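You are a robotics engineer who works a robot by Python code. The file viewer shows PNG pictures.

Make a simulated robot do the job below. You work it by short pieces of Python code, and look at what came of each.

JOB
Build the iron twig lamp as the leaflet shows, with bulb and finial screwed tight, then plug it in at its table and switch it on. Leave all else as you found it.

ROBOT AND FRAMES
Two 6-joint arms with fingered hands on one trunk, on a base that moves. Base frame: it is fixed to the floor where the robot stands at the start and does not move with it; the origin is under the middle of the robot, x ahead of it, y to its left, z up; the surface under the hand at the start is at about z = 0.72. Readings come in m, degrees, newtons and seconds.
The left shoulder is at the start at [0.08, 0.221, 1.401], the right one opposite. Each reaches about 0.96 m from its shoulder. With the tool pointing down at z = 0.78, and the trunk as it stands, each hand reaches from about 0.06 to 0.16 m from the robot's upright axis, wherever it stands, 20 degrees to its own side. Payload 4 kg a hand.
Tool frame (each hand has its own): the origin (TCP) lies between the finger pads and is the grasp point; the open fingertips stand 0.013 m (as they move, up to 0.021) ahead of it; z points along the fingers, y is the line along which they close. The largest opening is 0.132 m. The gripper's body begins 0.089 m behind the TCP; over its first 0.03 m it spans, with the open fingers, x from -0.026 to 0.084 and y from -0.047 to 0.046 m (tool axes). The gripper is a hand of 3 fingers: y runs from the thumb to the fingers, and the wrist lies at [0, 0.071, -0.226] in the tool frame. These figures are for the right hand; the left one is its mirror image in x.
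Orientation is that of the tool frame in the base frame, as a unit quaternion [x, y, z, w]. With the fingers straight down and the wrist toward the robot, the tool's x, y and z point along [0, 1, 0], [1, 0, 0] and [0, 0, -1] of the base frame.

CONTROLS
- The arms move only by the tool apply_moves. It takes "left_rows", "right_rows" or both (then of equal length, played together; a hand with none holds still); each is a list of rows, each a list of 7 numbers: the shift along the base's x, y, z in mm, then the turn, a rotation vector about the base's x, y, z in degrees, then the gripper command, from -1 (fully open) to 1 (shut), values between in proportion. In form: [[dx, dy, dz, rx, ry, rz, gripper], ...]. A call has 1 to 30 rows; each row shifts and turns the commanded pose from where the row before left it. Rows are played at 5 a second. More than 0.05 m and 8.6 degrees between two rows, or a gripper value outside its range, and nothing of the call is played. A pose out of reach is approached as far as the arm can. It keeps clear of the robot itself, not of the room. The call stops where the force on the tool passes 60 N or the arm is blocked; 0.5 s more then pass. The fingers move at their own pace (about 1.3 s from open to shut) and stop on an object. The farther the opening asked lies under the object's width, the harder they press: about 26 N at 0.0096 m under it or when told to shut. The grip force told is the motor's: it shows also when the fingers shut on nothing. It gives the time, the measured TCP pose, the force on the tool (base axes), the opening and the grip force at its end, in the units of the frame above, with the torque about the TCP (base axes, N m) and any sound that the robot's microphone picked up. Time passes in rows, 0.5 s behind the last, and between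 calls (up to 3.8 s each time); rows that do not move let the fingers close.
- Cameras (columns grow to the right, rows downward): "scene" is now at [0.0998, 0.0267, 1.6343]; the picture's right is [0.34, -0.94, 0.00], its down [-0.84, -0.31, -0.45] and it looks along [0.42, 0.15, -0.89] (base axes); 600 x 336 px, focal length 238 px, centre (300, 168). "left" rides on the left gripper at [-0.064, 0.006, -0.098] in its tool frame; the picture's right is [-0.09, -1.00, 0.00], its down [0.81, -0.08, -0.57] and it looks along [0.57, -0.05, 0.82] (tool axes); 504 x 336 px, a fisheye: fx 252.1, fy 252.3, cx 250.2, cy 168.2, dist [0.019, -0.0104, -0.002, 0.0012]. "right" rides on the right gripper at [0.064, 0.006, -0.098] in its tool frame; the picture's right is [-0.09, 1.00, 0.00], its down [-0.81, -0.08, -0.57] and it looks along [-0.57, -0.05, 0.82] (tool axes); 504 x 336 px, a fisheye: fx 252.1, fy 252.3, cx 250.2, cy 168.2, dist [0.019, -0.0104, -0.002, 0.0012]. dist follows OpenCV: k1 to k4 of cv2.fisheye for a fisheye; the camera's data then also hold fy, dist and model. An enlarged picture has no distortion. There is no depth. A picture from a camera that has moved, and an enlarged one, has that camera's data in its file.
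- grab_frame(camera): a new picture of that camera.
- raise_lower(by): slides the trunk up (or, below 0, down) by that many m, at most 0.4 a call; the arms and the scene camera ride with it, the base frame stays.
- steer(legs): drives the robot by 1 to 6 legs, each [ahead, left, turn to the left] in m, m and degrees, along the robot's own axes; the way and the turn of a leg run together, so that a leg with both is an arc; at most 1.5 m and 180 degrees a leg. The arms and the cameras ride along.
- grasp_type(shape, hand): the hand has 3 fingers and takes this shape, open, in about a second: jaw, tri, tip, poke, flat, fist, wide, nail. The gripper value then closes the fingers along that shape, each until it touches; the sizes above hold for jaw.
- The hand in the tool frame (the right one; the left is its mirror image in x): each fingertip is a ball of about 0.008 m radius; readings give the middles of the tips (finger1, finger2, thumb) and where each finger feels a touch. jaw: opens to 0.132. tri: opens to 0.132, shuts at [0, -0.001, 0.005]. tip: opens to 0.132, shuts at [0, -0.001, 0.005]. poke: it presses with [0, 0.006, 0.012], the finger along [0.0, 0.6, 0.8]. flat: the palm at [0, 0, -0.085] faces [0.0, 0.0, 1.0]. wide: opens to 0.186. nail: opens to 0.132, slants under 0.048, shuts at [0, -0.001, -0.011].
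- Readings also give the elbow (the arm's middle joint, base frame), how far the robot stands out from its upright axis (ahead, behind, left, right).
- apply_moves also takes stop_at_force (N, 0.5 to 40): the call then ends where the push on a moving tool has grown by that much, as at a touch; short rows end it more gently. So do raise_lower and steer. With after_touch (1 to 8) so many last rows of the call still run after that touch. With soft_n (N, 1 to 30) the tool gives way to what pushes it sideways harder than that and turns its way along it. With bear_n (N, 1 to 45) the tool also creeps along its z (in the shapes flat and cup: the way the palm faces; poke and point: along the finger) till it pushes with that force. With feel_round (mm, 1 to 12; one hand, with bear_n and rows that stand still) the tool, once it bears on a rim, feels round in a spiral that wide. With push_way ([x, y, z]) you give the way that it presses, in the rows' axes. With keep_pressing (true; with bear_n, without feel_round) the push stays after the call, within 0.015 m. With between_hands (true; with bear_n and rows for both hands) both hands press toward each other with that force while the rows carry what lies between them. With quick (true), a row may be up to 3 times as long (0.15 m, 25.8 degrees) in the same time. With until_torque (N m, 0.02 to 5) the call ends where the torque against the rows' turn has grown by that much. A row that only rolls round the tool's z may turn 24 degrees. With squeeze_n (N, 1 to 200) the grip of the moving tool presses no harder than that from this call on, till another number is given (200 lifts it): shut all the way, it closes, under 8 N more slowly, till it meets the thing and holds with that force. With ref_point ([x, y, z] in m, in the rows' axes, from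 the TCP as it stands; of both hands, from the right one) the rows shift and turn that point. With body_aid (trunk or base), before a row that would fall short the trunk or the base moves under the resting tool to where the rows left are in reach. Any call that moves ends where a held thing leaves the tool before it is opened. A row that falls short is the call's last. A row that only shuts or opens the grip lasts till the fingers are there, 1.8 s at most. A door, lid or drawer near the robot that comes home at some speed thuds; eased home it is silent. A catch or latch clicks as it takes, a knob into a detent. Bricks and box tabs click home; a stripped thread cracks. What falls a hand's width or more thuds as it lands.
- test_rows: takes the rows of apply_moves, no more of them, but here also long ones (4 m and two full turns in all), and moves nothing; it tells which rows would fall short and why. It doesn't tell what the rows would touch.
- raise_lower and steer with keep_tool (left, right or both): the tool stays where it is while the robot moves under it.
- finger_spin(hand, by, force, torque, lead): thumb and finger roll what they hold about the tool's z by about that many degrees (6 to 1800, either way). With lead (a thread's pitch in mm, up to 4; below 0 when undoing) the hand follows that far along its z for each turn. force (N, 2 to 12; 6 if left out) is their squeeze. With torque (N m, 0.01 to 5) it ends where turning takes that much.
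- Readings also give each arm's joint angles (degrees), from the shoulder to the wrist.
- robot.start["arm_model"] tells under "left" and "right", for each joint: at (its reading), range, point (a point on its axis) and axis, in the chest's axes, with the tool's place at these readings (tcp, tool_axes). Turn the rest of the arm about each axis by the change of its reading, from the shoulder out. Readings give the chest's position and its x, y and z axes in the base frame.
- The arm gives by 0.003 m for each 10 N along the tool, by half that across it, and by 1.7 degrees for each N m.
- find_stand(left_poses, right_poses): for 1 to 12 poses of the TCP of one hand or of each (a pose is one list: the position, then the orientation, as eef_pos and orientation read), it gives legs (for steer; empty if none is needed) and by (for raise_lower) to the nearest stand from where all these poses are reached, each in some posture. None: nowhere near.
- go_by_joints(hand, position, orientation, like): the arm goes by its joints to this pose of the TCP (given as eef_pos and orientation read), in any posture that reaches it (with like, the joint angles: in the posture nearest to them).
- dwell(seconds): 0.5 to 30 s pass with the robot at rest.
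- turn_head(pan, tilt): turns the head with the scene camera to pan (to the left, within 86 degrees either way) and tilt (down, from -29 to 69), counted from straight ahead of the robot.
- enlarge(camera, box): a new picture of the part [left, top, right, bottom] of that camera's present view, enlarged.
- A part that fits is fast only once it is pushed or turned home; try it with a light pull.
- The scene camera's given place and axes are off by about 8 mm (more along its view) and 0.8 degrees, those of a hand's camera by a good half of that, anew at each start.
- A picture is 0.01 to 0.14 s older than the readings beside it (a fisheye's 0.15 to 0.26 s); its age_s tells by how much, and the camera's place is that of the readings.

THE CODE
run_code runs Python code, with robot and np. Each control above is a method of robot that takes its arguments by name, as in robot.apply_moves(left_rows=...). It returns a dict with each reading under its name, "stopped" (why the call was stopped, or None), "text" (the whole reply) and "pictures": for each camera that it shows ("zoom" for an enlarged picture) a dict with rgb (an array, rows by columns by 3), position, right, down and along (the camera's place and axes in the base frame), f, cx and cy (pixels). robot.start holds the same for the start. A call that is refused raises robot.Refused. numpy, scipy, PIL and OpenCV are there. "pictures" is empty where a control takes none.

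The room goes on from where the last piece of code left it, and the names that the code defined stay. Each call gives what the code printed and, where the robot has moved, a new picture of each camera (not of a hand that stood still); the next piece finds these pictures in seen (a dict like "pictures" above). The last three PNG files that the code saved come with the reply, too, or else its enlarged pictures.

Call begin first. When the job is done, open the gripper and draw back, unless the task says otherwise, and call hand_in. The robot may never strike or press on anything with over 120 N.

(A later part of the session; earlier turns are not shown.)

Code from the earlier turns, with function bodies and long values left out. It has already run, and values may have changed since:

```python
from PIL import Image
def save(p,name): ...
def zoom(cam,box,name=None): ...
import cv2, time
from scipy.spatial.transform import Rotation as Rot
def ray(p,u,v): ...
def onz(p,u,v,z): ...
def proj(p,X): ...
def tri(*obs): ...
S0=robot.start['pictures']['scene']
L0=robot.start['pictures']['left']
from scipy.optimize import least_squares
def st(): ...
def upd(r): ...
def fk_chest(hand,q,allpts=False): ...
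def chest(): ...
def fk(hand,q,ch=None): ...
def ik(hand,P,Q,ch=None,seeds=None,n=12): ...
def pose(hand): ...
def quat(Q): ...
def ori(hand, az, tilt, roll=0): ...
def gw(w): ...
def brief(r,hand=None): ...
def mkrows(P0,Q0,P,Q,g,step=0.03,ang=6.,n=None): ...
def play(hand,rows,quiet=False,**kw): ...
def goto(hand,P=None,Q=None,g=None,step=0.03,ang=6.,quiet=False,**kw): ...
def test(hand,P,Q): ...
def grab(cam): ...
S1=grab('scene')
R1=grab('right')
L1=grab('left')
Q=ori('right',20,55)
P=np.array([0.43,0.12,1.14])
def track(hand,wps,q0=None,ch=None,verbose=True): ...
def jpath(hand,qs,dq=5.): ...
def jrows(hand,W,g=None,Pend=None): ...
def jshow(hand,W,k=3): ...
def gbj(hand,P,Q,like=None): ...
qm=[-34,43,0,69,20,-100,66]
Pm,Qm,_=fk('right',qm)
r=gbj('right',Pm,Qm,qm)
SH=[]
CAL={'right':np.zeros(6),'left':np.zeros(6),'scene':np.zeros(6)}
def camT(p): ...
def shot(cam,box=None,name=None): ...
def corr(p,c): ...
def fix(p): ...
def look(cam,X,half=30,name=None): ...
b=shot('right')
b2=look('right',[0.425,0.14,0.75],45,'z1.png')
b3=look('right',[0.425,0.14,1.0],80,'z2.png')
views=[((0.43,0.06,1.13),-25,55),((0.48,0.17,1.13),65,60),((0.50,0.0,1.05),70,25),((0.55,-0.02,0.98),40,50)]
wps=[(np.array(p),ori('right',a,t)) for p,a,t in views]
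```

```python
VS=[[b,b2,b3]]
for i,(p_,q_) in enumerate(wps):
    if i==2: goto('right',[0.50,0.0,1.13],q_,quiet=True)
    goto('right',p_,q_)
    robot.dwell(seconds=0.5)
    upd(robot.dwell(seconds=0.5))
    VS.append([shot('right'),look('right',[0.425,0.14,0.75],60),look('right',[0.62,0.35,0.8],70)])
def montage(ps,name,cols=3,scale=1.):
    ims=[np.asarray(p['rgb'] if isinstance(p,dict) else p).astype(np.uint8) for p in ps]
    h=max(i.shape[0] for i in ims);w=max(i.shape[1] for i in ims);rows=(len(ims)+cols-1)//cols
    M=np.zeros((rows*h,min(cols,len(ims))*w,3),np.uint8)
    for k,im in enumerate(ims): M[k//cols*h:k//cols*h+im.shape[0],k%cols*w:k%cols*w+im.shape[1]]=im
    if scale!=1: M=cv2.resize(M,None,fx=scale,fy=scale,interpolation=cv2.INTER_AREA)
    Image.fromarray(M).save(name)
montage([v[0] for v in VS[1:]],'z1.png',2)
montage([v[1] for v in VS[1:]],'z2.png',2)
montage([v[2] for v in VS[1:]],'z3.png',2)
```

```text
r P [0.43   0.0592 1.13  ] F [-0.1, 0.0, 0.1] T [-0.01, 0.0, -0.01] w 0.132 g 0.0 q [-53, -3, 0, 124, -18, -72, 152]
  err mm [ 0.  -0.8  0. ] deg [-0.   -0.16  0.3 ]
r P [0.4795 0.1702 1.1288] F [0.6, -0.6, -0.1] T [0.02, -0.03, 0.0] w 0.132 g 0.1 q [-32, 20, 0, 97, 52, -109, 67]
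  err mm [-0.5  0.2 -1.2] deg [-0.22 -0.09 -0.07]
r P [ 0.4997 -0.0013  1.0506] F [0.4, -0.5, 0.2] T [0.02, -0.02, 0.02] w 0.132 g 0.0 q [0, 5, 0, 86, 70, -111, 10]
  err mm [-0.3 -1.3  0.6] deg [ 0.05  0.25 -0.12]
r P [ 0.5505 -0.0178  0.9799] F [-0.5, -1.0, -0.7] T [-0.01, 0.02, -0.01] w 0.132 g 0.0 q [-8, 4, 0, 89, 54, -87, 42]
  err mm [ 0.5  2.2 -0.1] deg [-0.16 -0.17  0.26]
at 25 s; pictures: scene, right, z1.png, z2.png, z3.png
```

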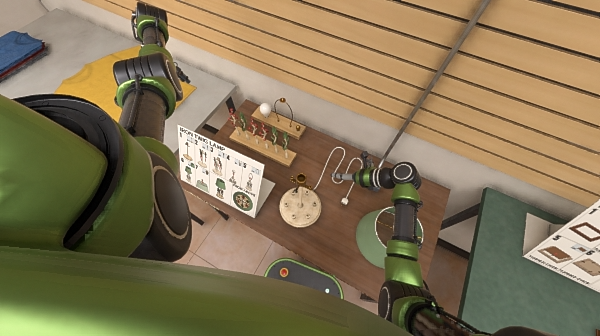

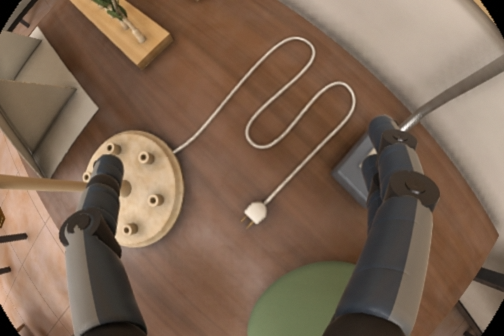

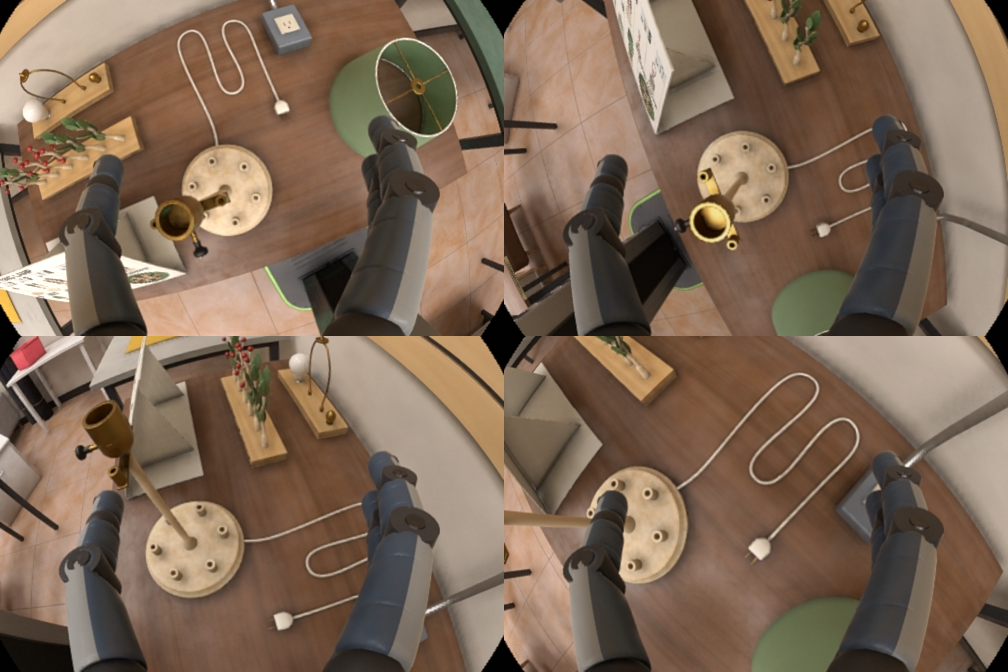

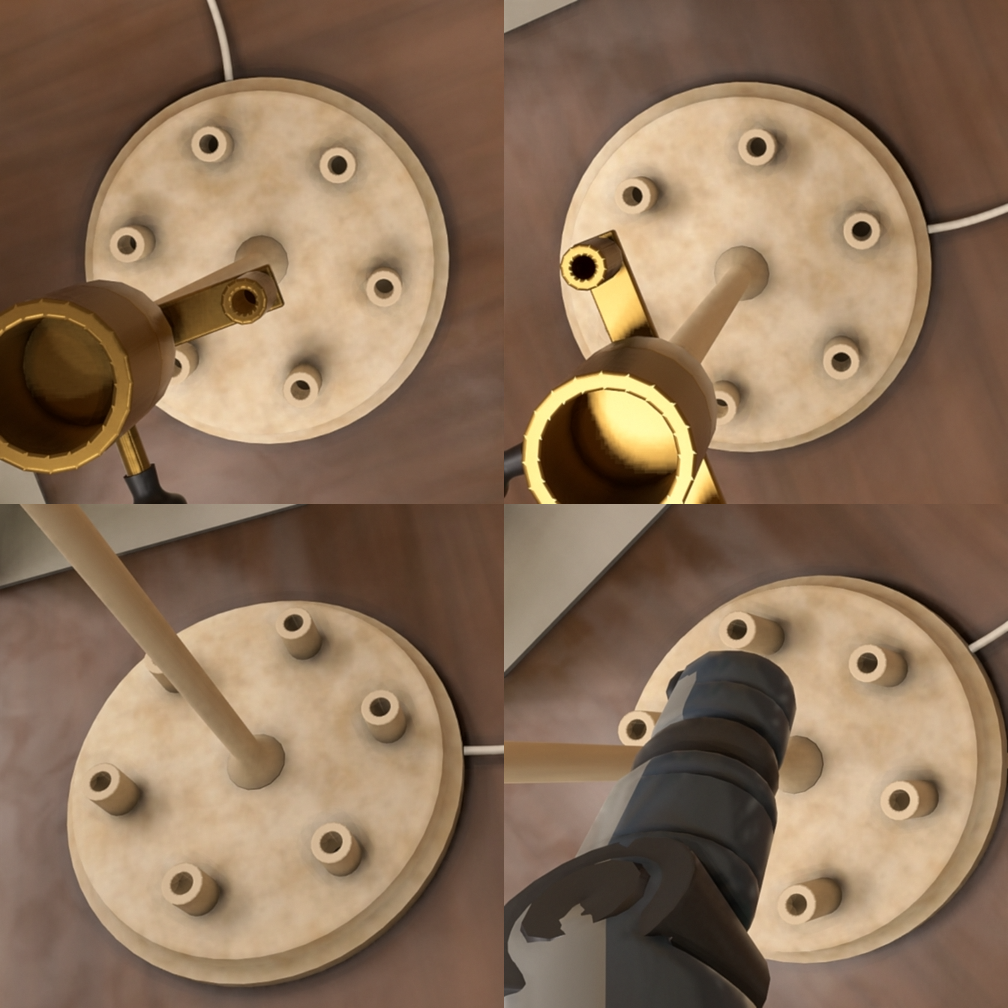

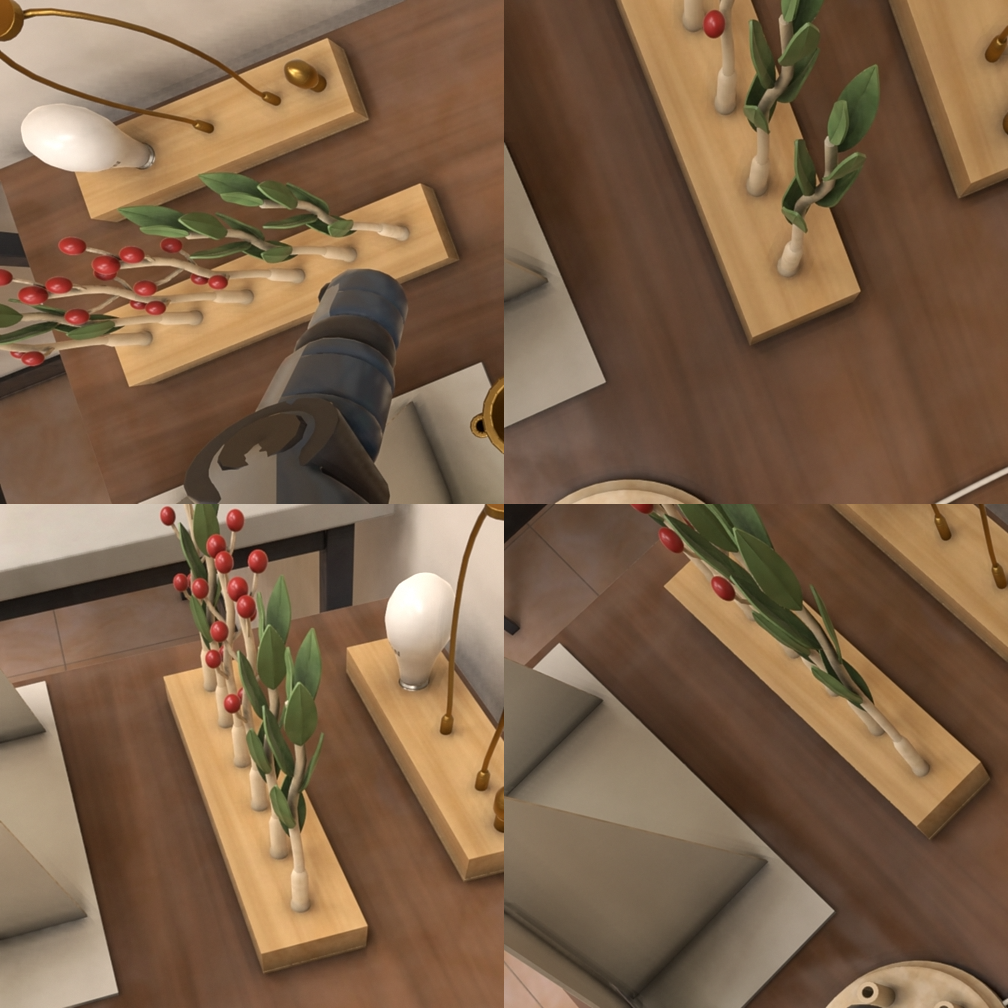

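```python
holes={3:[(310,120),(416,263),(346,425),(169,444),(135,142)],
VS[1][1]['id']:[(209,144),(338,165),(384,287),(302,387),(127,244)],
VS[2][1]['id']:[(253,147),(133,195),(357,230),(338,359),(217,405)],
VS[3][1]['id']:[(293,119),(380,203),(333,338),(182,379),(104,278)],
VS[4][1]['id']:[(233,125),(364,159),(395,296),(291,401),(131,225)]}
OBS=[]
for i,L in holes.items():
    for u,v in L:
        X=onz(SH[i],u,v,0.757);a_=np.degrees(np.arctan2(X[1]-.136,X[0]-.422))
        k=int(round(a_/60))%6;OBS.append((i,'s%d'%k,u,v));print(i,k,X,round(a_))
def projT(p,o,R,X):
    q=dict(p);q['position']=o;q['right'],q['down'],q['along']=R.T;return proj(q,X)
def BA(OBS,cams=('right',),sp=0.0004,sr=0.0008,spx=1.0,verbose=True,fixed={}):
    names=sorted({o[1] for o in OBS if o[1] not in fixed});
    names=[n for n in names if sum(o[1]==n for o in OBS)>=2]
    OB=[o for o in OBS if o[1] in names or o[1] in fixed]
    key=lambda p:(p['cam'],)+tuple(np.round(p['fullT'][0],3))
    keys=sorted({key(SH[o[0]]) for o in OB})
    X0=[tri(*[(SH[o[0]],o[2],o[3]) for o in OB if o[1]==n])[0] for n in names]
    nc=6*len(cams);nk=6*len(keys)
    x0=np.r_[np.concatenate([CAL[c] for c in cams]) if cams else [],np.zeros(nk),np.ravel(X0)]
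    def f(x):
        C={c:x[6*i:6*i+6] for i,c in enumerate(cams)};V=x[nc:nc+nk].reshape(-1,6);X=x[nc+nk:].reshape(-1,3);res=[]
        for i,n,u,v in OB:
            p=SH[i];o,R=corr(p,C.get(p['cam'],CAL[p['cam']])+V[keys.index(key(p))])
            res+=list((projT(p,o,R,fixed[n] if n in fixed else X[names.index(n)])-[u,v])/spx)
        for c in cams: res+=list(C[c]/([.005]*3+[.009]*3))
        return np.r_[res,(V/([sp]*3+[sr]*3)).ravel()]
    o=least_squares(f,x0,x_scale=0.001,loss='soft_l1',f_scale=2.)
    cov=np.linalg.pinv(o.jac.T@o.jac);sd=np.sqrt(np.diag(cov))
    pts={n:o.x[nc+nk+3*i:nc+nk+3*i+3] for i,n in enumerate(names)}
    if verbose:
        print('rms px',np.sqrt(np.mean(o.fun[:2*len(OB)]**2)),'max',np.abs(o.fun[:2*len(OB)]).max(),OB[np.abs(o.fun[:2*len(OB)]).argmax()//2])
        for i,c in enumerate(cams): print(c,o.x[6*i:6*i+6],'sd',sd[6*i:6*i+6])
        print('view dev',np.abs(o.x[nc:nc+nk].reshape(-1,6)).max(0))
        for i,n in enumerate(names): print(n,pts[n],'sd',sd[nc+nk+3*i:nc+nk+3*i+3])
    return {c:o.x[6*i:6*i+6] for i,c in enumerate(cams)},pts
C,pts=BA(OBS)
```

```text
3 0 [0.4771 0.1323 0.757 ] -4
3 5 [0.4375 0.0821 0.757 ] -74
3 4 [0.3747 0.0909 0.757 ] -136
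3 3 [0.3507 0.1506 0.757 ] 168
3 1 [0.453  0.1915 0.757 ] 61
6 0 [0.4815 0.1369 0.757 ] 1
6 5 [0.4415 0.0859 0.757 ] -69
6 4 [0.3782 0.095  0.757 ] -137
6 3 [0.3543 0.1543 0.757 ] 165
6 1 [0.458 0.197 0.757] 59
9 1 [0.4498 0.185  0.757 ] 60
9 2 [0.3875 0.1938 0.757 ] 121
9 0 [0.4736 0.1255 0.757 ] -11
9 5 [0.4345 0.0749 0.757 ] -78
9 4 [0.3711 0.0839 0.757 ] -134
12 1 [0.4511 0.1911 0.757 ] 62
12 0 [0.4756 0.1311 0.757 ] -5
12 5 [0.4364 0.0801 0.757 ] -76
12 4 [0.3714 0.0895 0.757 ] -137
12 3 [0.3484 0.1487 0.757 ] 170
15 1 [0.4514 0.1951 0.757 ] 64
15 0 [0.4756 0.1342 0.757 ] -2
15 5 [0.435  0.0838 0.757 ] -76
15 4 [0.3698 0.0934 0.757 ] -141
15 2 [0.3864 0.2052 0.757 ] 117
rms px 0.5719528767744348 max 1.1895375027700936 (6, 's1', 127, 244)
right [-0.0001  0.0007 -0.0009  0.0106  0.0116 -0.0022] sd [0.0024 0.0029 0.0017 0.0058 0.0048 0.0052]
view dev [0.0001 0.0002 0.0001 0.0004 0.0002 0.0002]
s0 [0.4816 0.1279 0.7668] sd [0.0006 0.0007 0.0016]
s1 [0.4581 0.1861 0.7673] sd [0.0006 0.0007 0.0017]
s2 [0.3968 0.1943 0.7683] sd [0.0008 0.0008 0.0018]
s3 [0.3574 0.1455 0.7655] sd [0.0007 0.0007 0.002 ]
s4 [0.3808 0.0869 0.7681] sd [0.0006 0.0006 0.0016]
s5 [0.4429 0.0783 0.7668] sd [0.0006 0.0006 0.0016]
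at 25 s; pictures: none, as the robot has not moved
```

```python
CAL['right']=C['right']
for p in SH: fix(p)
print('leaf TR',tri((b,120,117),(S1,264,165),(S0,258,143)))
print('leaf BR',tri((b,159,200),(S1,254,218),(S0,248,209)))
print('leaf back R',tri((b,189,123),(VS[2][0],229,98),(S0,272,169)))
print('leaf TL',tri((S1,178,125),(L1,284,109),(L0,312,205)))
print('socket top',tri((b3,232,281),(VS[1][1],55,378),(VS[2][1],107,458)))
print('sleeve R',tri((b3,346,323),(VS[1][1],243,302)))
print('sleeve L',tri((b3,146,237),(VS[2][1],80,267)))
print('shade hub',tri((b,446,231),(VS[1][0],419,87),(R1,144,214)))
print('rack FR top',tri((VS[2][2],249,338),(VS[3][2],262,451),(VS[4][2],416,320)))
print('rack BR top',tri((VS[2][2],356,289),(VS[3][2],367,421),(VS[4][2],470,257),(VS[1][2],418,184)))
print('rack FL top',tri((VS[3][2],164,173),(VS[4][2],160,84),(VS[1][2],129,386)))
print('twig1 foot',tri((VS[2][2],283,268),(VS[3][2],299,402),(VS[4][2],414,265),(VS[1][2],402,233)))
print('twig2 foot',tri((VS[2][2],253,187),(VS[3][2],278,350),(VS[1][2],348,255)))
print('twig3 foot',tri((VS[2][2],222,105),(VS[3][2],258,302),(VS[1][2],297,276)))
print('twig6 foot',tri((VS[3][2],209,186),(VS[1][2],146,339)))
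print('twig1 top',tri((VS[2][2],373,65),(VS[3][2],313,125),(VS[1][2],199,177)))
print('finial',tri((VS[3][0],329,82),(VS[2][0],360,27),(VS[1][0],95,76)))
print('bulb',tri((VS[3][2],418,112),(VS[1][2],62,137)))
print('table far',onz(VS[1][0],110,22,.725),onz(VS[4][0],494,233,.725),onz(VS[3][2],388,96,.725))
```

```text
leaf TR (array([0.4457, 0.2986, 0.9778]), array([0.0013, 0.001 , 0.0017]))
leaf BR (array([0.2953, 0.3243, 0.6927]), array([0.0005, 0.0018, 0.0013]))
leaf back R (array([0.4843, 0.2923, 0.7209]), array([0.0025, 0.0016, 0.0024]))
leaf TL (array([0.4914, 0.7129, 0.9806]), array([0.0025, 0.002 , 0.0005]))
socket top (array([0.4185, 0.137 , 1.0467]), array([0.0007, 0.0023, 0.0019]))
sleeve R (array([0.4139, 0.1019, 1.0091]), array([0.0004, 0.0004]))
sleeve L (array([0.4232, 0.1739, 1.0143]), array([0.0004, 0.0004]))
shade hub (array([ 0.4126, -0.257 ,  0.8793]), array([0.0045, 0.0015, 0.004 ]))
rack FR top (array([0.591 , 0.2606, 0.7405]), array([0.0013, 0.0009, 0.0019]))
rack BR top (array([0.6658, 0.2511, 0.7461]), array([0.0015, 0.0022, 0.0027, 0.0005]))
rack FL top (array([0.6344, 0.6084, 0.744 ]), array([0.0029, 0.002 , 0.001 ]))
twig1 foot (array([0.6309, 0.2883, 0.7459]), array([0.0005, 0.0007, 0.0011, 0.0003]))
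twig2 foot (array([0.6399, 0.347 , 0.743 ]), array([0.0005, 0.0002, 0.0007]))
twig3 foot (array([0.6468, 0.403 , 0.7442]), array([0.0006, 0.0003, 0.0007]))
twig6 foot (array([0.6658, 0.5675, 0.7465]), array([0.0007, 0.0007]))
twig1 top (array([0.6484, 0.2981, 0.9326]), array([0.    , 0.001 , 0.0011]))
finial (array([0.8025, 0.2899, 0.7668]), array([0.0033, 0.0023, 0.0026]))
bulb (array([0.8377, 0.4967, 0.7985]), array([0.0005, 0.0005]))
table far [0.9709 0.2153 0.725 ] [ 0.7479 -0.4857  0.725 ] [0.899  0.6562 0.725 ]
at 25 s; pictures: none, as the robot has not moved
```

```python
from scipy.spatial import cKDTree
TA=np.radians(-7.3);ex=np.array([np.cos(TA),np.sin(TA),0]);ey=np.array([-np.sin(TA),np.cos(TA),0]);ez=np.array([0,0,1.])
LC=np.array([0.4196,0.1365,0.])
def seg(a,b,d=.006):
    a,b=np.array(a,float),np.array(b,float);n=max(2,int(np.linalg.norm(b-a)/d)+1);return np.linspace(a,b,n)
def quad(a,b,c,d_,d=.012): return np.vstack([seg(p,q,d) for p,q in zip(np.linspace(a,b,40),np.linspace(d_,c,40))])
def cyl(c,r0,z0,z1,r1=None,d=.008):
    r1=r0 if r1 is None else r1;o=[]
    for t in np.linspace(0,1,max(2,int((z1-z0)/d)+1)):
        r=r0+(r1-r0)*t;an=np.linspace(0,2*np.pi,max(6,int(2*np.pi*r/d)),endpoint=False)
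        o.append(np.c_[c[0]+r*np.cos(an),c[1]+r*np.sin(an),np.full(len(an),z0+(z1-z0)*t)])
    return np.vstack(o)
def box(c,hx,hy,z0,z1):
    c=np.array([c[0],c[1],0.]);cs=[c+sx*hx*ex+sy*hy*ey for sx,sy in[(-1,-1),(1,-1),(1,1),(-1,1)]]
    return np.vstack([quad(*[x+ez*z1 for x in cs])]+[seg(cs[i]+ez*(z0+z1)/2,cs[(i+1)%4]+ez*(z0+z1)/2) for i in range(4)])
TW=[np.array([0.632,0.290,0.745])+ey*0.056*i for i in range(6)]
SK=[LC+0.0625*np.array([np.cos(np.radians(-8+60*i)),np.sin(np.radians(-8+60*i)),0])+ez*0.767 for i in range(6)]
OB={}
tl,tr=np.array([0.495,0.713,0.98]),np.array([0.443,0.297,0.98]);br=np.array([0.32,0.315,0.72]);bk=np.array([0.484,0.292,0.722])
OB['leaflet']=np.vstack([quad(tr,tl,br+(tl-tr),br),quad(br,br+(tl-tr),bk+(tl-tr),bk),quad(tr+ey*.08-ez*.04,tl-ey*.08-ez*.04,bk+(tl-tr)-ey*.08,bk+ey*.08)])
OB['base']=np.vstack([cyl(LC,r,0.74,0.75) for r in (.03,.05,.07,.088)]+[cyl(s,.008,.75,.767) for s in SK])
OB['stem']=np.vstack([cyl(LC,.007,.75,1.0),cyl(LC,.022,1.0,1.047),seg(LC+ez*1.0-ey*.045,LC+ez*1.0+ey*.045),cyl(LC+ey*.037,.007,1.,1.014),cyl(LC-ey*.037,.007,1.,1.014),cyl(LC-ex*.05,.011,1.0,1.025)])
for i in range(6): OB['tw%d'%i]=np.vstack([cyl(TW[i],.006,.745,.80),cyl(TW[i],.022,.80,.935)])
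OB['rack']=box(TW[0]/2+TW[5]/2,.038,.175,.72,.745)
OB['rack2']=box([0.82,0.40],.038,.14,.72,.745)
OB['bulb']=cyl([.835,.497],.03,.76,.84);OB['fin']=cyl([.803,.29],.011,.745,.78)
OB['harp']=quad([.808,.33,.75],[.823,.445,.75],[.823,.445,.93],[.808,.33,.93])
OB['shade']=np.vstack([cyl([.412,-.257],.12,.72,.885,.09),cyl([.412,-.257],.01,.88,.885)])
OB['outlet']=box([.665,-.155],.045,.038,.72,.762)
OB['wall']=np.vstack([seg(np.array([.91,.2,z])-ey*.9,np.array([.91,.2,z])+ey*.9,.02) for z in np.arange(.72,1.7,.02)])
def spheres(hand,q,w=0.03,ch=None,PQ=None):
    P,Q,pts=fk(hand,q,ch);s=1 if hand=='right' else -1;L=[]
    if PQ is not None: P,Q=PQ
    for xs,sy in[((-.012,.012),1),((0,),-1)]:
        for x in xs:
            h=w/2+.008;kn=max(.042,h*.45+.036)
            for t in np.linspace(0,1,5): L.append(('tip' if t<.3 else 'fing',[x,sy*(h+(kn-h)*t),.005-.05*t],.008+.004*t))
            L.append(('fing',[x,sy*(kn+.032)/2,-.068],.013))
    L+=[('palm',[0,y,-.115],.028) for y in(-.02,0,.02)]+[('cam',[s*.058,0,-.108],.028),('cam',[s*.03,0,-.12],.028),('neck',[0,0,-.15],.04),('neck',[0,.035,-.185],.04),('wrist',[0,.071,-.226],.058)]
    N=[l[0] for l in L];C=[P+Q@np.array(l[1]) for l in L];Rr=[l[2] for l in L]
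    for t in np.linspace(0.15,1,6): N.append('fore');C.append(pts[5]+(pts[4]-pts[5])*t);Rr.append(.045+.01*t)
    for t in (.5,1): N.append('elbow');C.append(pts[4]+(pts[3]-pts[4])*t);Rr.append(.075)
    for t in (.33,.66): N.append('upper');C.append(pts[3]+(pts[2]-pts[3])*t);Rr.append(.065)
    return N,np.array(C),np.array(Rr)
KT={}
def rebuild():
    KT.clear();KT.update({k:cKDTree(v) for k,v in OB.items()})
rebuild()
def clear(hand,q,w=0.03,skip=(),ch=None,top=3,PQ=None):
    N,C,Rr=spheres(hand,q,w,ch,PQ);o=[]
    for k,t in KT.items():
        if k in skip: continue
        d=t.query(C)[0]-Rr;i=d.argmin();o.append((round(float(d[i]),3),k,N[i]))
    d=C[:,2]-Rr-0.72;i=d.argmin()
    if 'table' not in skip: o.append((round(float(d[i]),3),'table',N[i]))
    return sorted(o)[:top]
def check(hand,wps,w=0.03,skip=(),q0=None,ch=None):
    o=track(hand,wps,q0,ch)
    if o is None: return None
    cs=[clear(hand,q,w,skip,ch,1)[0] for q in o];i=int(np.argmin([c[0] for c in cs]))
    print('min clear',cs[i],'at',i,'of',len(o),'end',clear(hand,o[-1],w,skip,ch));return o
print(clear('right',st()['right_joint angles'],.132))
ims=[]
for shp in ['jaw','tri','tip','nail']:
    upd(robot.grasp_type(shape=shp,hand='right'))
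    r=play('right',[[0,0,0,0,0,0,gw(0.01)]]*2,quiet=True);print(shp,r['right_fingertips'],r['right_width'])
    ims.append(grab('right'));ims.append(look('scene',pose('right')[0]+[-.02,-.02,.03],40))
montage(ims,'z1.png',2)
```

```text
[(0.09, 'stem', 'fing'), (0.166, 'shade', 'fing'), (0.205, 'outlet', 'tip')]
jaw [[0.0115, 0.0133, 0.0045], [-0.0118, 0.0132, 0.0052], [0.0002, -0.0132, 0.0038]] 0.0091
tri [[0.0122, 0.0135, 0.005], [-0.0123, 0.0131, 0.0052], [-0.0001, -0.014, 0.0041]] 0.0098
tip [[0.0119, 0.0123, 0.0056], [-0.0125, 0.012, 0.0055], [0.0005, -0.0121, 0.0043]] 0.01
nail [[0.0116, 0.0138, -0.0108], [-0.012, 0.013, -0.0111], [-0.0002, -0.014, -0.0122]] 0.0112
at 39 s; pictures: scene, right, z1.png
```

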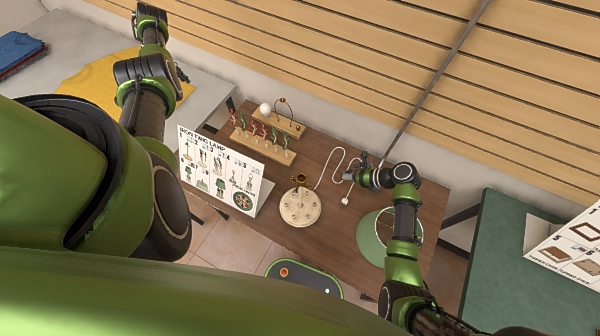

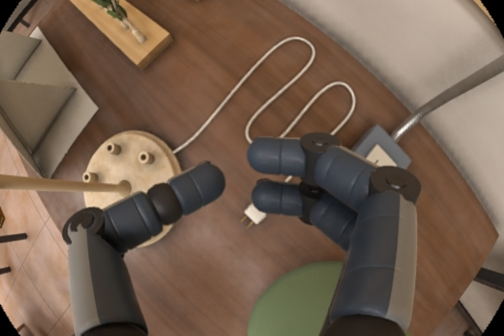

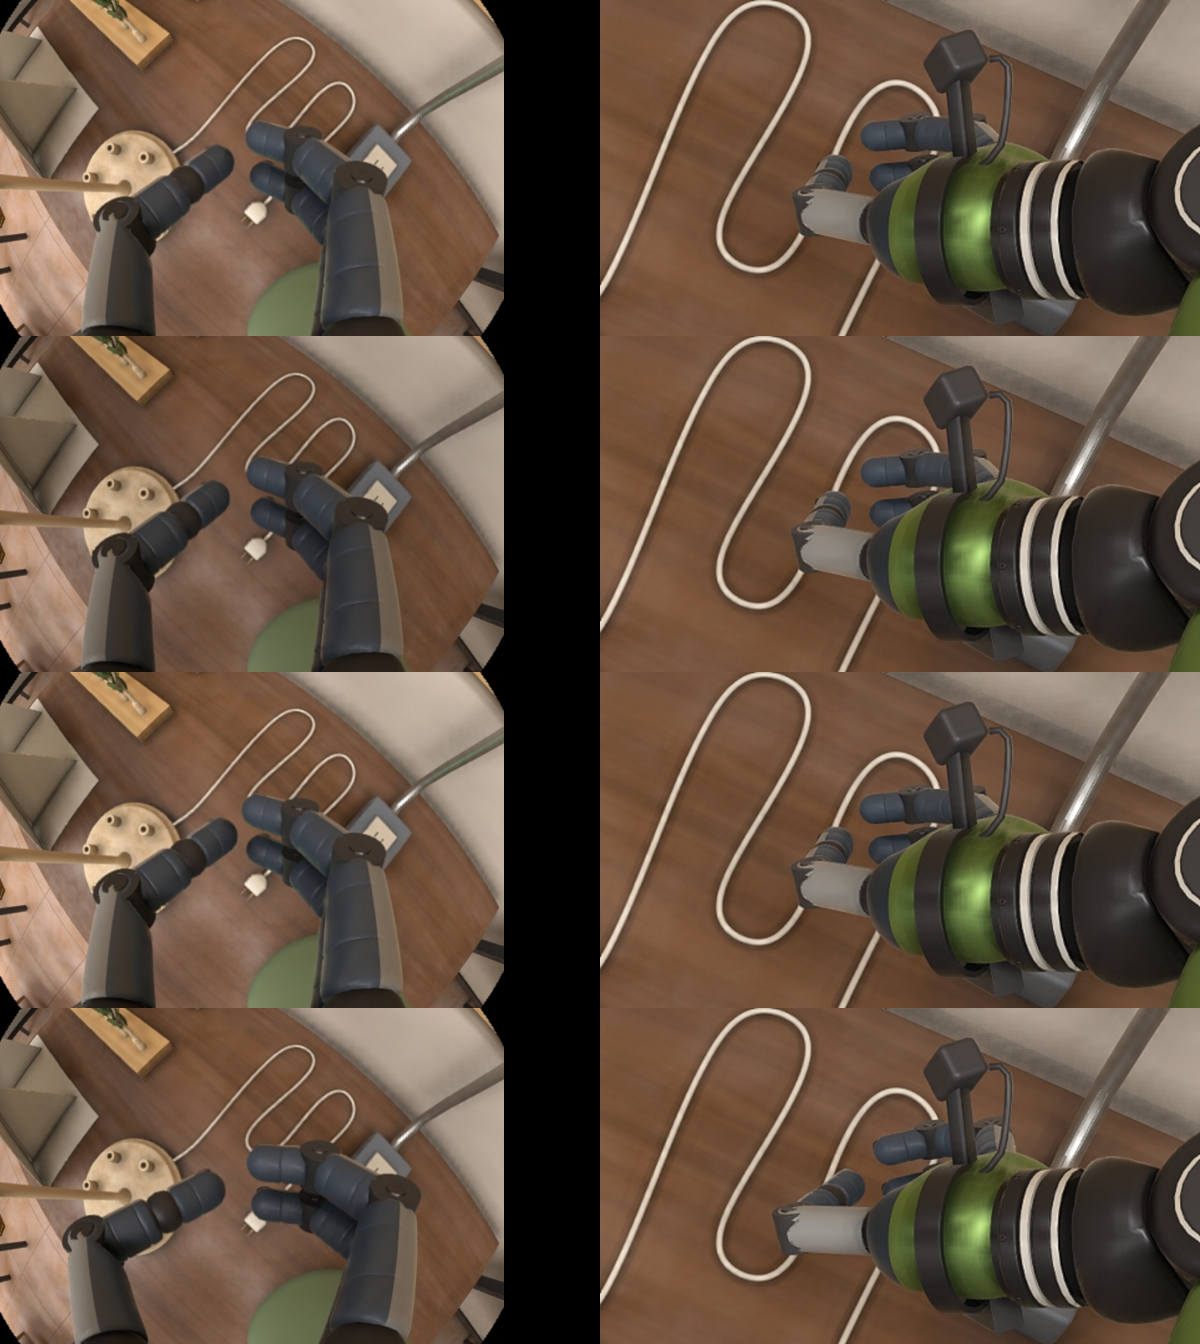

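```python
upd(robot.grasp_type(shape='jaw',hand='right'))
r=play('right',[[0,0,0,0,0,0,gw(0.06)]]*2,quiet=True)
v1=(np.array([0.60,0.20,0.87]),ori('right',70,0))
v2=(np.array([0.575,0.25,0.88]),ori('right',50,5))
o=check('right',[(np.array([0.60,0.10,0.95]),ori('right',65,20)),v1,v2],w=.06)
```

```text
fail wp 0 5 5 [-10.  22.   0.  46.  71. -86.  -4.]
at 42 s; pictures: scene, right
```

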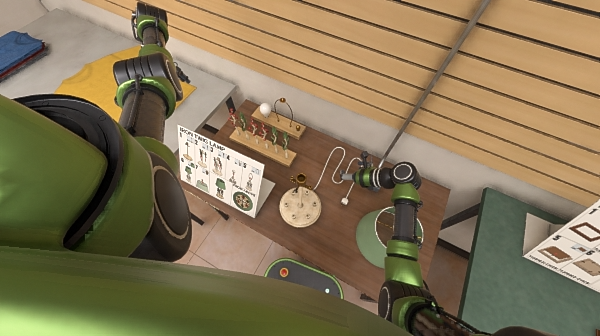

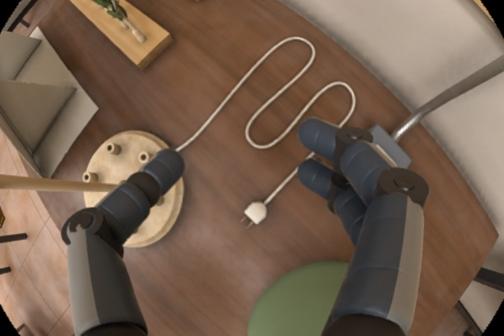

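```python
for p_,a_,t_ in [((0.60,0.22,0.96),60,35),((0.60,0.30,1.0),30,40),((0.58,0.36,1.02),10,45),((0.63,0.29,1.0),10,90),((0.66,0.51,1.0),10,90),((0.66,0.51,0.92),10,90)]:
    s=ik('right',np.array(p_),ori('right',a_,t_),n=6);print(p_,a_,t_,[(np.round(q).astype(int).tolist(),clear('right',q,top=1)) for q in s])
for p_,a_,t_ in [((0.40,0.60,1.30),0,45),((0.63,0.29,0.92),-10,90),((0.66,0.51,0.92),-10,90),((0.60,0.45,1.02),-10,45)]:
    s=ik('left',np.array(p_),ori('left',a_,t_),n=6);print('L',p_,a_,t_,[(np.round(q).astype(int).tolist(),clear('left',q,top=1)) for q in s])
```

```text
(0.6, 0.22, 0.96) 60 35 [([-27, 37, 0, 27, 70, -70, 4], [(0.049, 'tw0', 'tip')])]
(0.6, 0.3, 1.0) 30 40 [([-43, 30, 0, 49, 55, -38, 51], [(0.045, 'tw0', 'tip')]), ([-43, 30, 0, 49, -125, 38, -129], [(0.045, 'tw0', 'tip')])]
(0.58, 0.36, 1.02) 10 45 [([-54, 41, 0, 36, 15, -21, 106], [(0.075, 'tw1', 'tip')])]
(0.63, 0.29, 1.0) 10 90 []
(0.66, 0.51, 1.0) 10 90 []
(0.66, 0.51, 0.92) 10 90 []
L (0.4, 0.6, 1.3) 0 45 []
L (0.63, 0.29, 0.92) -10 90 [([14, 38, 0, 35, 36, -92, 61], [(-0.005, 'tw0', 'tip')]), ([14, 38, 0, 35, -144, 92, -119], [(-0.005, 'tw0', 'tip')])]
L (0.66, 0.51, 0.92) -10 90 []
L (0.6, 0.45, 1.02) -10 45 [([41, 19, 0, 73, 57, -100, 28], [(0.073, 'tw3', 'tip')])]
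at 42 s; pictures: none, as the robot has not moved
```

```python
Pl,Ql=np.array([0.60,0.52,1.13]),ori('left',5,50)
s=ik('left',Pl,Ql);print([np.round(q) for q in s])
s0=min(s,key=lambda q:np.abs(q-np.array(st()['left_joint angles'])).sum())
W=jpath('left',[s0],10);jshow('left',W,1)
```

```text
[array([  44.,   23.,    0.,   88.,   56., -103.,   53.]), array([  44.,   23.,    0.,   88., -124.,  103., -127.])]
[  42   61    0   28  -21 -115  -38] tcp [0.55 0.68 1.12] wrist [0.59 0.68 1.35] elb [0.34 0.45 1.4 ]
[  42   57    0   34  -13 -113  -29] tcp [0.57 0.67 1.11] wrist [0.58 0.67 1.34] elb [0.33 0.44 1.38]
[  42   53    0   40   -5 -112  -20] tcp [0.58 0.67 1.1 ] wrist [0.57 0.67 1.33] elb [0.32 0.44 1.35]
[  43   49    0   46    2 -111  -11] tcp [0.6  0.66 1.09] wrist [0.56 0.66 1.33] elb [0.31 0.43 1.33]
[  43   45    0   52   10 -110   -2] tcp [0.61 0.65 1.09] wrist [0.55 0.65 1.32] elb [0.3  0.42 1.31]
[  43   42    0   58   18 -109    8] tcp [0.61 0.64 1.09] wrist [0.53 0.64 1.31] elb [0.28 0.41 1.29]
[  43   38    0   64   25 -108   17] tcp [0.62 0.62 1.1 ] wrist [0.52 0.63 1.31] elb [0.27 0.4  1.28]
[  43   34    0   70   33 -107   26] tcp [0.62 0.6  1.1 ] wrist [0.5  0.62 1.31] elb [0.26 0.39 1.26]
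[  44   30    0   76   41 -105   35] tcp [0.61 0.58 1.11] wrist [0.49 0.61 1.3 ] elb [0.24 0.37 1.25]
[  44   27    0   82   49 -104   44] tcp [0.61 0.55 1.12] wrist [0.47 0.59 1.3 ] elb [0.23 0.36 1.23]
[  44   23    0   88   56 -103   53] tcp [0.6  0.52 1.13] wrist [0.45 0.58 1.3 ] elb [0.21 0.35 1.22]
[  44   23    0   88   56 -103   53] tcp [0.6  0.52 1.13] wrist [0.45 0.58 1.3 ] elb [0.21 0.35 1.22]
at 42 s; pictures: none, as the robot has not moved
```

```python
r=gbj('left',Pl,Ql,s0)
v1=(np.array([0.585,0.20,0.97]),ori('right',60,35))
o=check('right',[v1],w=.06)
goto('right',*v1)
upd(robot.dwell(seconds=0.5))
r1=shot('right');r1a=look('right',TW[0]+ez*.13,60,'z1.png');r1b=look('right',TW[0]+ez*.04,42,'z2.png')
l1=shot('left');l1a=look('left',TW[4]+ez*.1,60,'z3.png')
```

```text
l P [0.6005 0.5205 1.13  ] F [0.2, -0.3, 0.4] T [-0.01, -0.02, 0.01] w 0.132 g 0.1 q [44, 23, 0, 88, 56, -104, 54]
wp 0 [-26  28   0  45  67 -74  13]
min clear (0.05, 'stem', 'palm') at 5 of 7 end [(0.051, 'stem', 'neck'), (0.079, 'tw0', 'tip'), (0.117, 'leaflet', 'fing')]
r P [0.5857 0.1982 0.9703] F [0.9, -0.4, 0.2] T [0.02, 0.01, 0.0] w 0.0598 g 0.0 q [-25, 27, 0, 47, 67, -74, 14]
  err mm [ 0.7 -1.8  0.3] deg [ 0.02  0.05 -0.31]
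at 48 s; pictures: scene, right, left, z1.png, z2.png, z3.png
```

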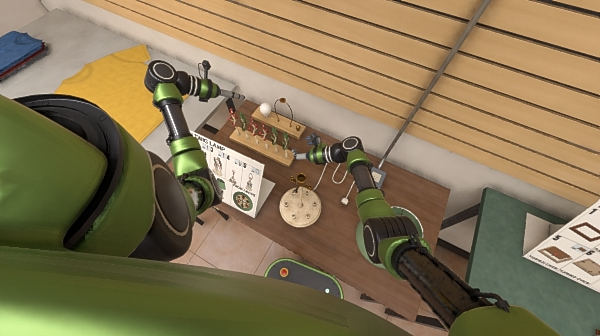

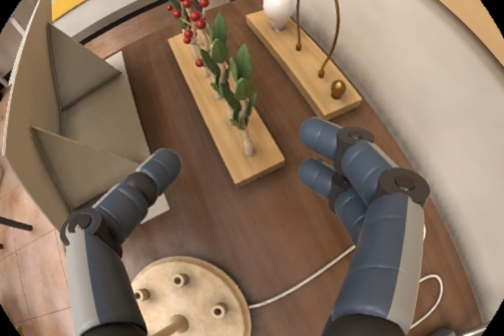

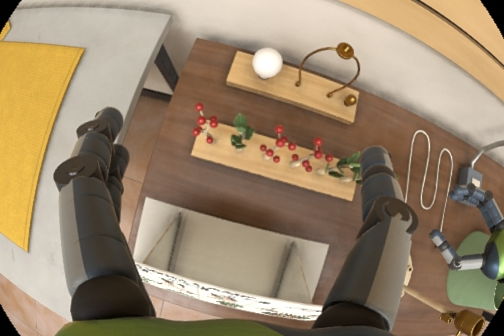

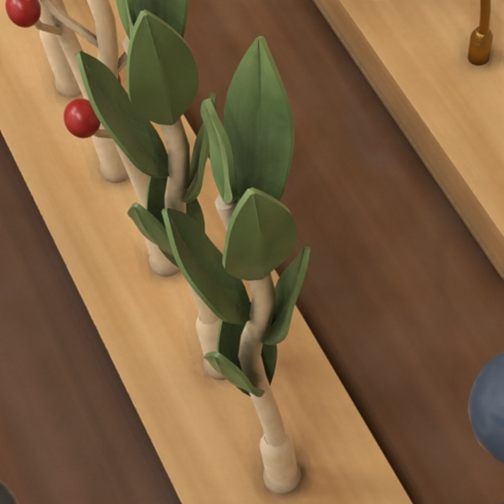

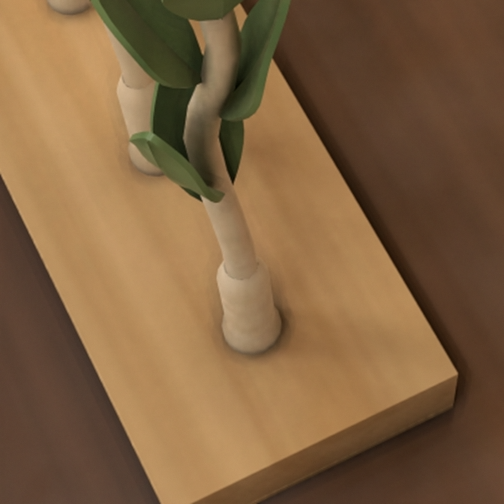

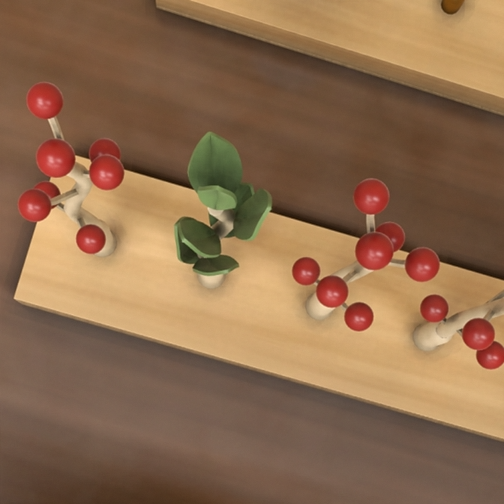

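```python
goto('right',[0.60,0.18,1.03],ori('right',50,45),quiet=True)
r=upd(robot.raise_lower(by=-0.13,keep_tool='both'));brief(r);print(r['chest position'])
LV=[((0.60,0.45,1.04),-5,40),((0.62,0.42,1.03),-50,50),((0.60,0.45,1.04),35,55),((0.58,0.40,1.08),0,30)]
o=check('left',[(np.array(p),ori('left',a,t)) for p,a,t in LV],w=.132)
RV=[((0.60,0.30,1.03),50,45),((0.60,0.36,1.04),10,45),((0.64,0.32,1.03),70,60),((0.58,0.30,1.05),-10,60)]
o=check('right',[(np.array(p),ori('right',a,t)) for p,a,t in RV],w=.132)
```

```text
l P [0.5992 0.5204 1.1314] F [0.0, -0.1, -0.1] T [0.02, 0.04, 0.04] w 0.132 g 0.0 q [44, 30, 0, 99, 62, -113, 70]
r P [0.5991 0.1825 1.0304] F [-0.6, 0.3, 0.0] T [-0.01, -0.02, 0.01] w 0.0598 g 0.1 q [-26, 25, 0, 87, 54, -89, 60]
[0.0027, 0.0021, 1.4209]
wp 0 [  42   18    0   97   64 -105   49]
fail wp 1 2 6 [  41.   21.    0.   92.   64. -112.   45.]
wp 0 [-37  36   0  69  50 -77  60]
wp 1 [-52  40   0  62   9 -46 112]
fail wp 2 7 8 [-38.  56.   0.  37.  47. -80.  56.]
at 52 s; pictures: scene, right
```

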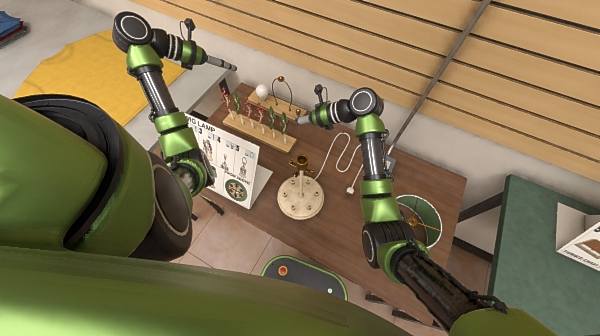

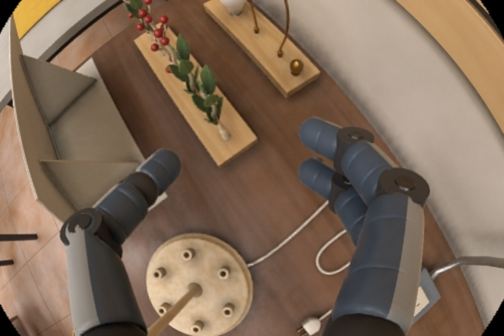

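```python
LV=[((0.62,0.47,1.05),-5,40),((0.62,0.45,1.05),40,55),((0.66,0.45,1.05),85,55),((0.60,0.45,1.08),30,20),((0.62,0.60,1.13),20,50)]
o=check('left',[(np.array(p),ori('left',a,t)) for p,a,t in LV],w=.132)
RV=[((0.60,0.28,1.03),50,45),((0.60,0.34,1.04),10,45),((0.60,0.28,1.05),-30,50),((0.58,0.26,1.06),25,20),((0.60,0.08,1.08),40,55)]
o=check('right',[(np.array(p),ori('right',a,t)) for p,a,t in RV],w=.132)
```

```text
wp 0 [  42   22    0   92   64 -105   48]
wp 1 [ 27  16   0 108  32 -83  98]
wp 2 [ 12  25   0  94 -14 -70 148]
wp 3 [ 31  -1   0 116  51 -58  57]
wp 4 [  46   35    0   89   54 -102   72]
min clear (0.077, 'stem', 'elbow') at 15 of 29 end [(0.162, 'leaflet', 'tip'), (0.183, 'tw4', 'tip'), (0.184, 'tw5', 'tip')]
wp 0 [-35  34   0  72  51 -79  60]
wp 1 [-51  37   0  68  10 -49 111]
wp 2 [-55  44   0  60 -30 -59 165]
wp 3 [-44  15   0  92  36 -40  68]
wp 4 [ -19   25    0  100   51 -102   78]
min clear (0.033, 'stem', 'wrist') at 21 of 28 end [(0.105, 'stem', 'fing'), (0.157, 'shade', 'elbow'), (0.197, 'tw0', 'tip')]
at 52 s; pictures: none, as the robot has not moved
```

```python
RV[3]=((0.60,0.28,1.09),25,22)
def visible(cam,X,m=25):
    f=shot(cam);u,v=proj(f,X);SH.pop();return m<u<504-m and m<v<336-m and np.dot(np.array(X)-f['position'],f['along'])>0
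targets=[(TW[2]+ez*.12+ey*.02,55),(TW[5]+ez*.12,50),(TW[0]+ez*.1+ey*.02,55),(LC+ez*.767,50),(np.array([.815,.38,.80]),70),(np.array([.665,-.155,.76]),25)]
CV={'left':[],'right':[]}
def survey(hand):
    upd(robot.dwell(seconds=0.5));o=[shot(hand)]
    for X,h in targets: o.append(look(hand,X,h) if visible(hand,X) else None)
    CV[hand].append(o)
play('right',[[0,0,0,0,0,0,-1]]*2,quiet=True)
for p_,a_,t_ in RV:
    goto('right',p_,ori('right',a_,t_),quiet=True);survey('right')
survey('left')
for p_,a_,t_ in LV:
    goto('left',p_,ori('left',a_,t_),quiet=True);survey('left')
brief(st())
montage([v[1] for v in CV['right']+CV['left'] if v[1] is not None],'z1.png',4,.75)
montage([v[3] for v in CV['right']+CV['left'] if v[3] is not None],'z2.png',4,.75)
for h in CV: print(h,[[p['id'] if p else None for p in v] for v in CV[h]])
```

```text
l P [0.6201 0.5991 1.1283] F [-0.1, -0.1, 0.1] T [0.01, -0.03, 0.01] w 0.132 g 0.0 q [46, 35, 0, 91, 54, -102, 73]
r P [0.6    0.079  1.0798] F [0.7, 0.3, 0.0] T [0.01, 0.0, -0.01] w 0.1312 g 0.1 q [-19, 25, 0, 101, 51, -103, 78]
left [[52, 53, 54, 55, 56, 57, 58], [59, 60, 61, 62, 63, 64, None], [65, 66, 67, 68, None, 69, None], [70, 71, 72, 73, None, 74, None], [75, 76, 77, 78, None, 79, None], [80, 81, 82, 83, None, 84, 85]]
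right [[26, 27, None, 28, None, 29, None], [30, 31, 32, 33, None, 34, None], [35, 36, 37, 38, 39, 40, 41], [42, 43, 44, 45, None, 46, None], [47, 48, None, 49, 50, None, 51]]
at 79 s; pictures: scene, right, left, z1.png, z2.png
```

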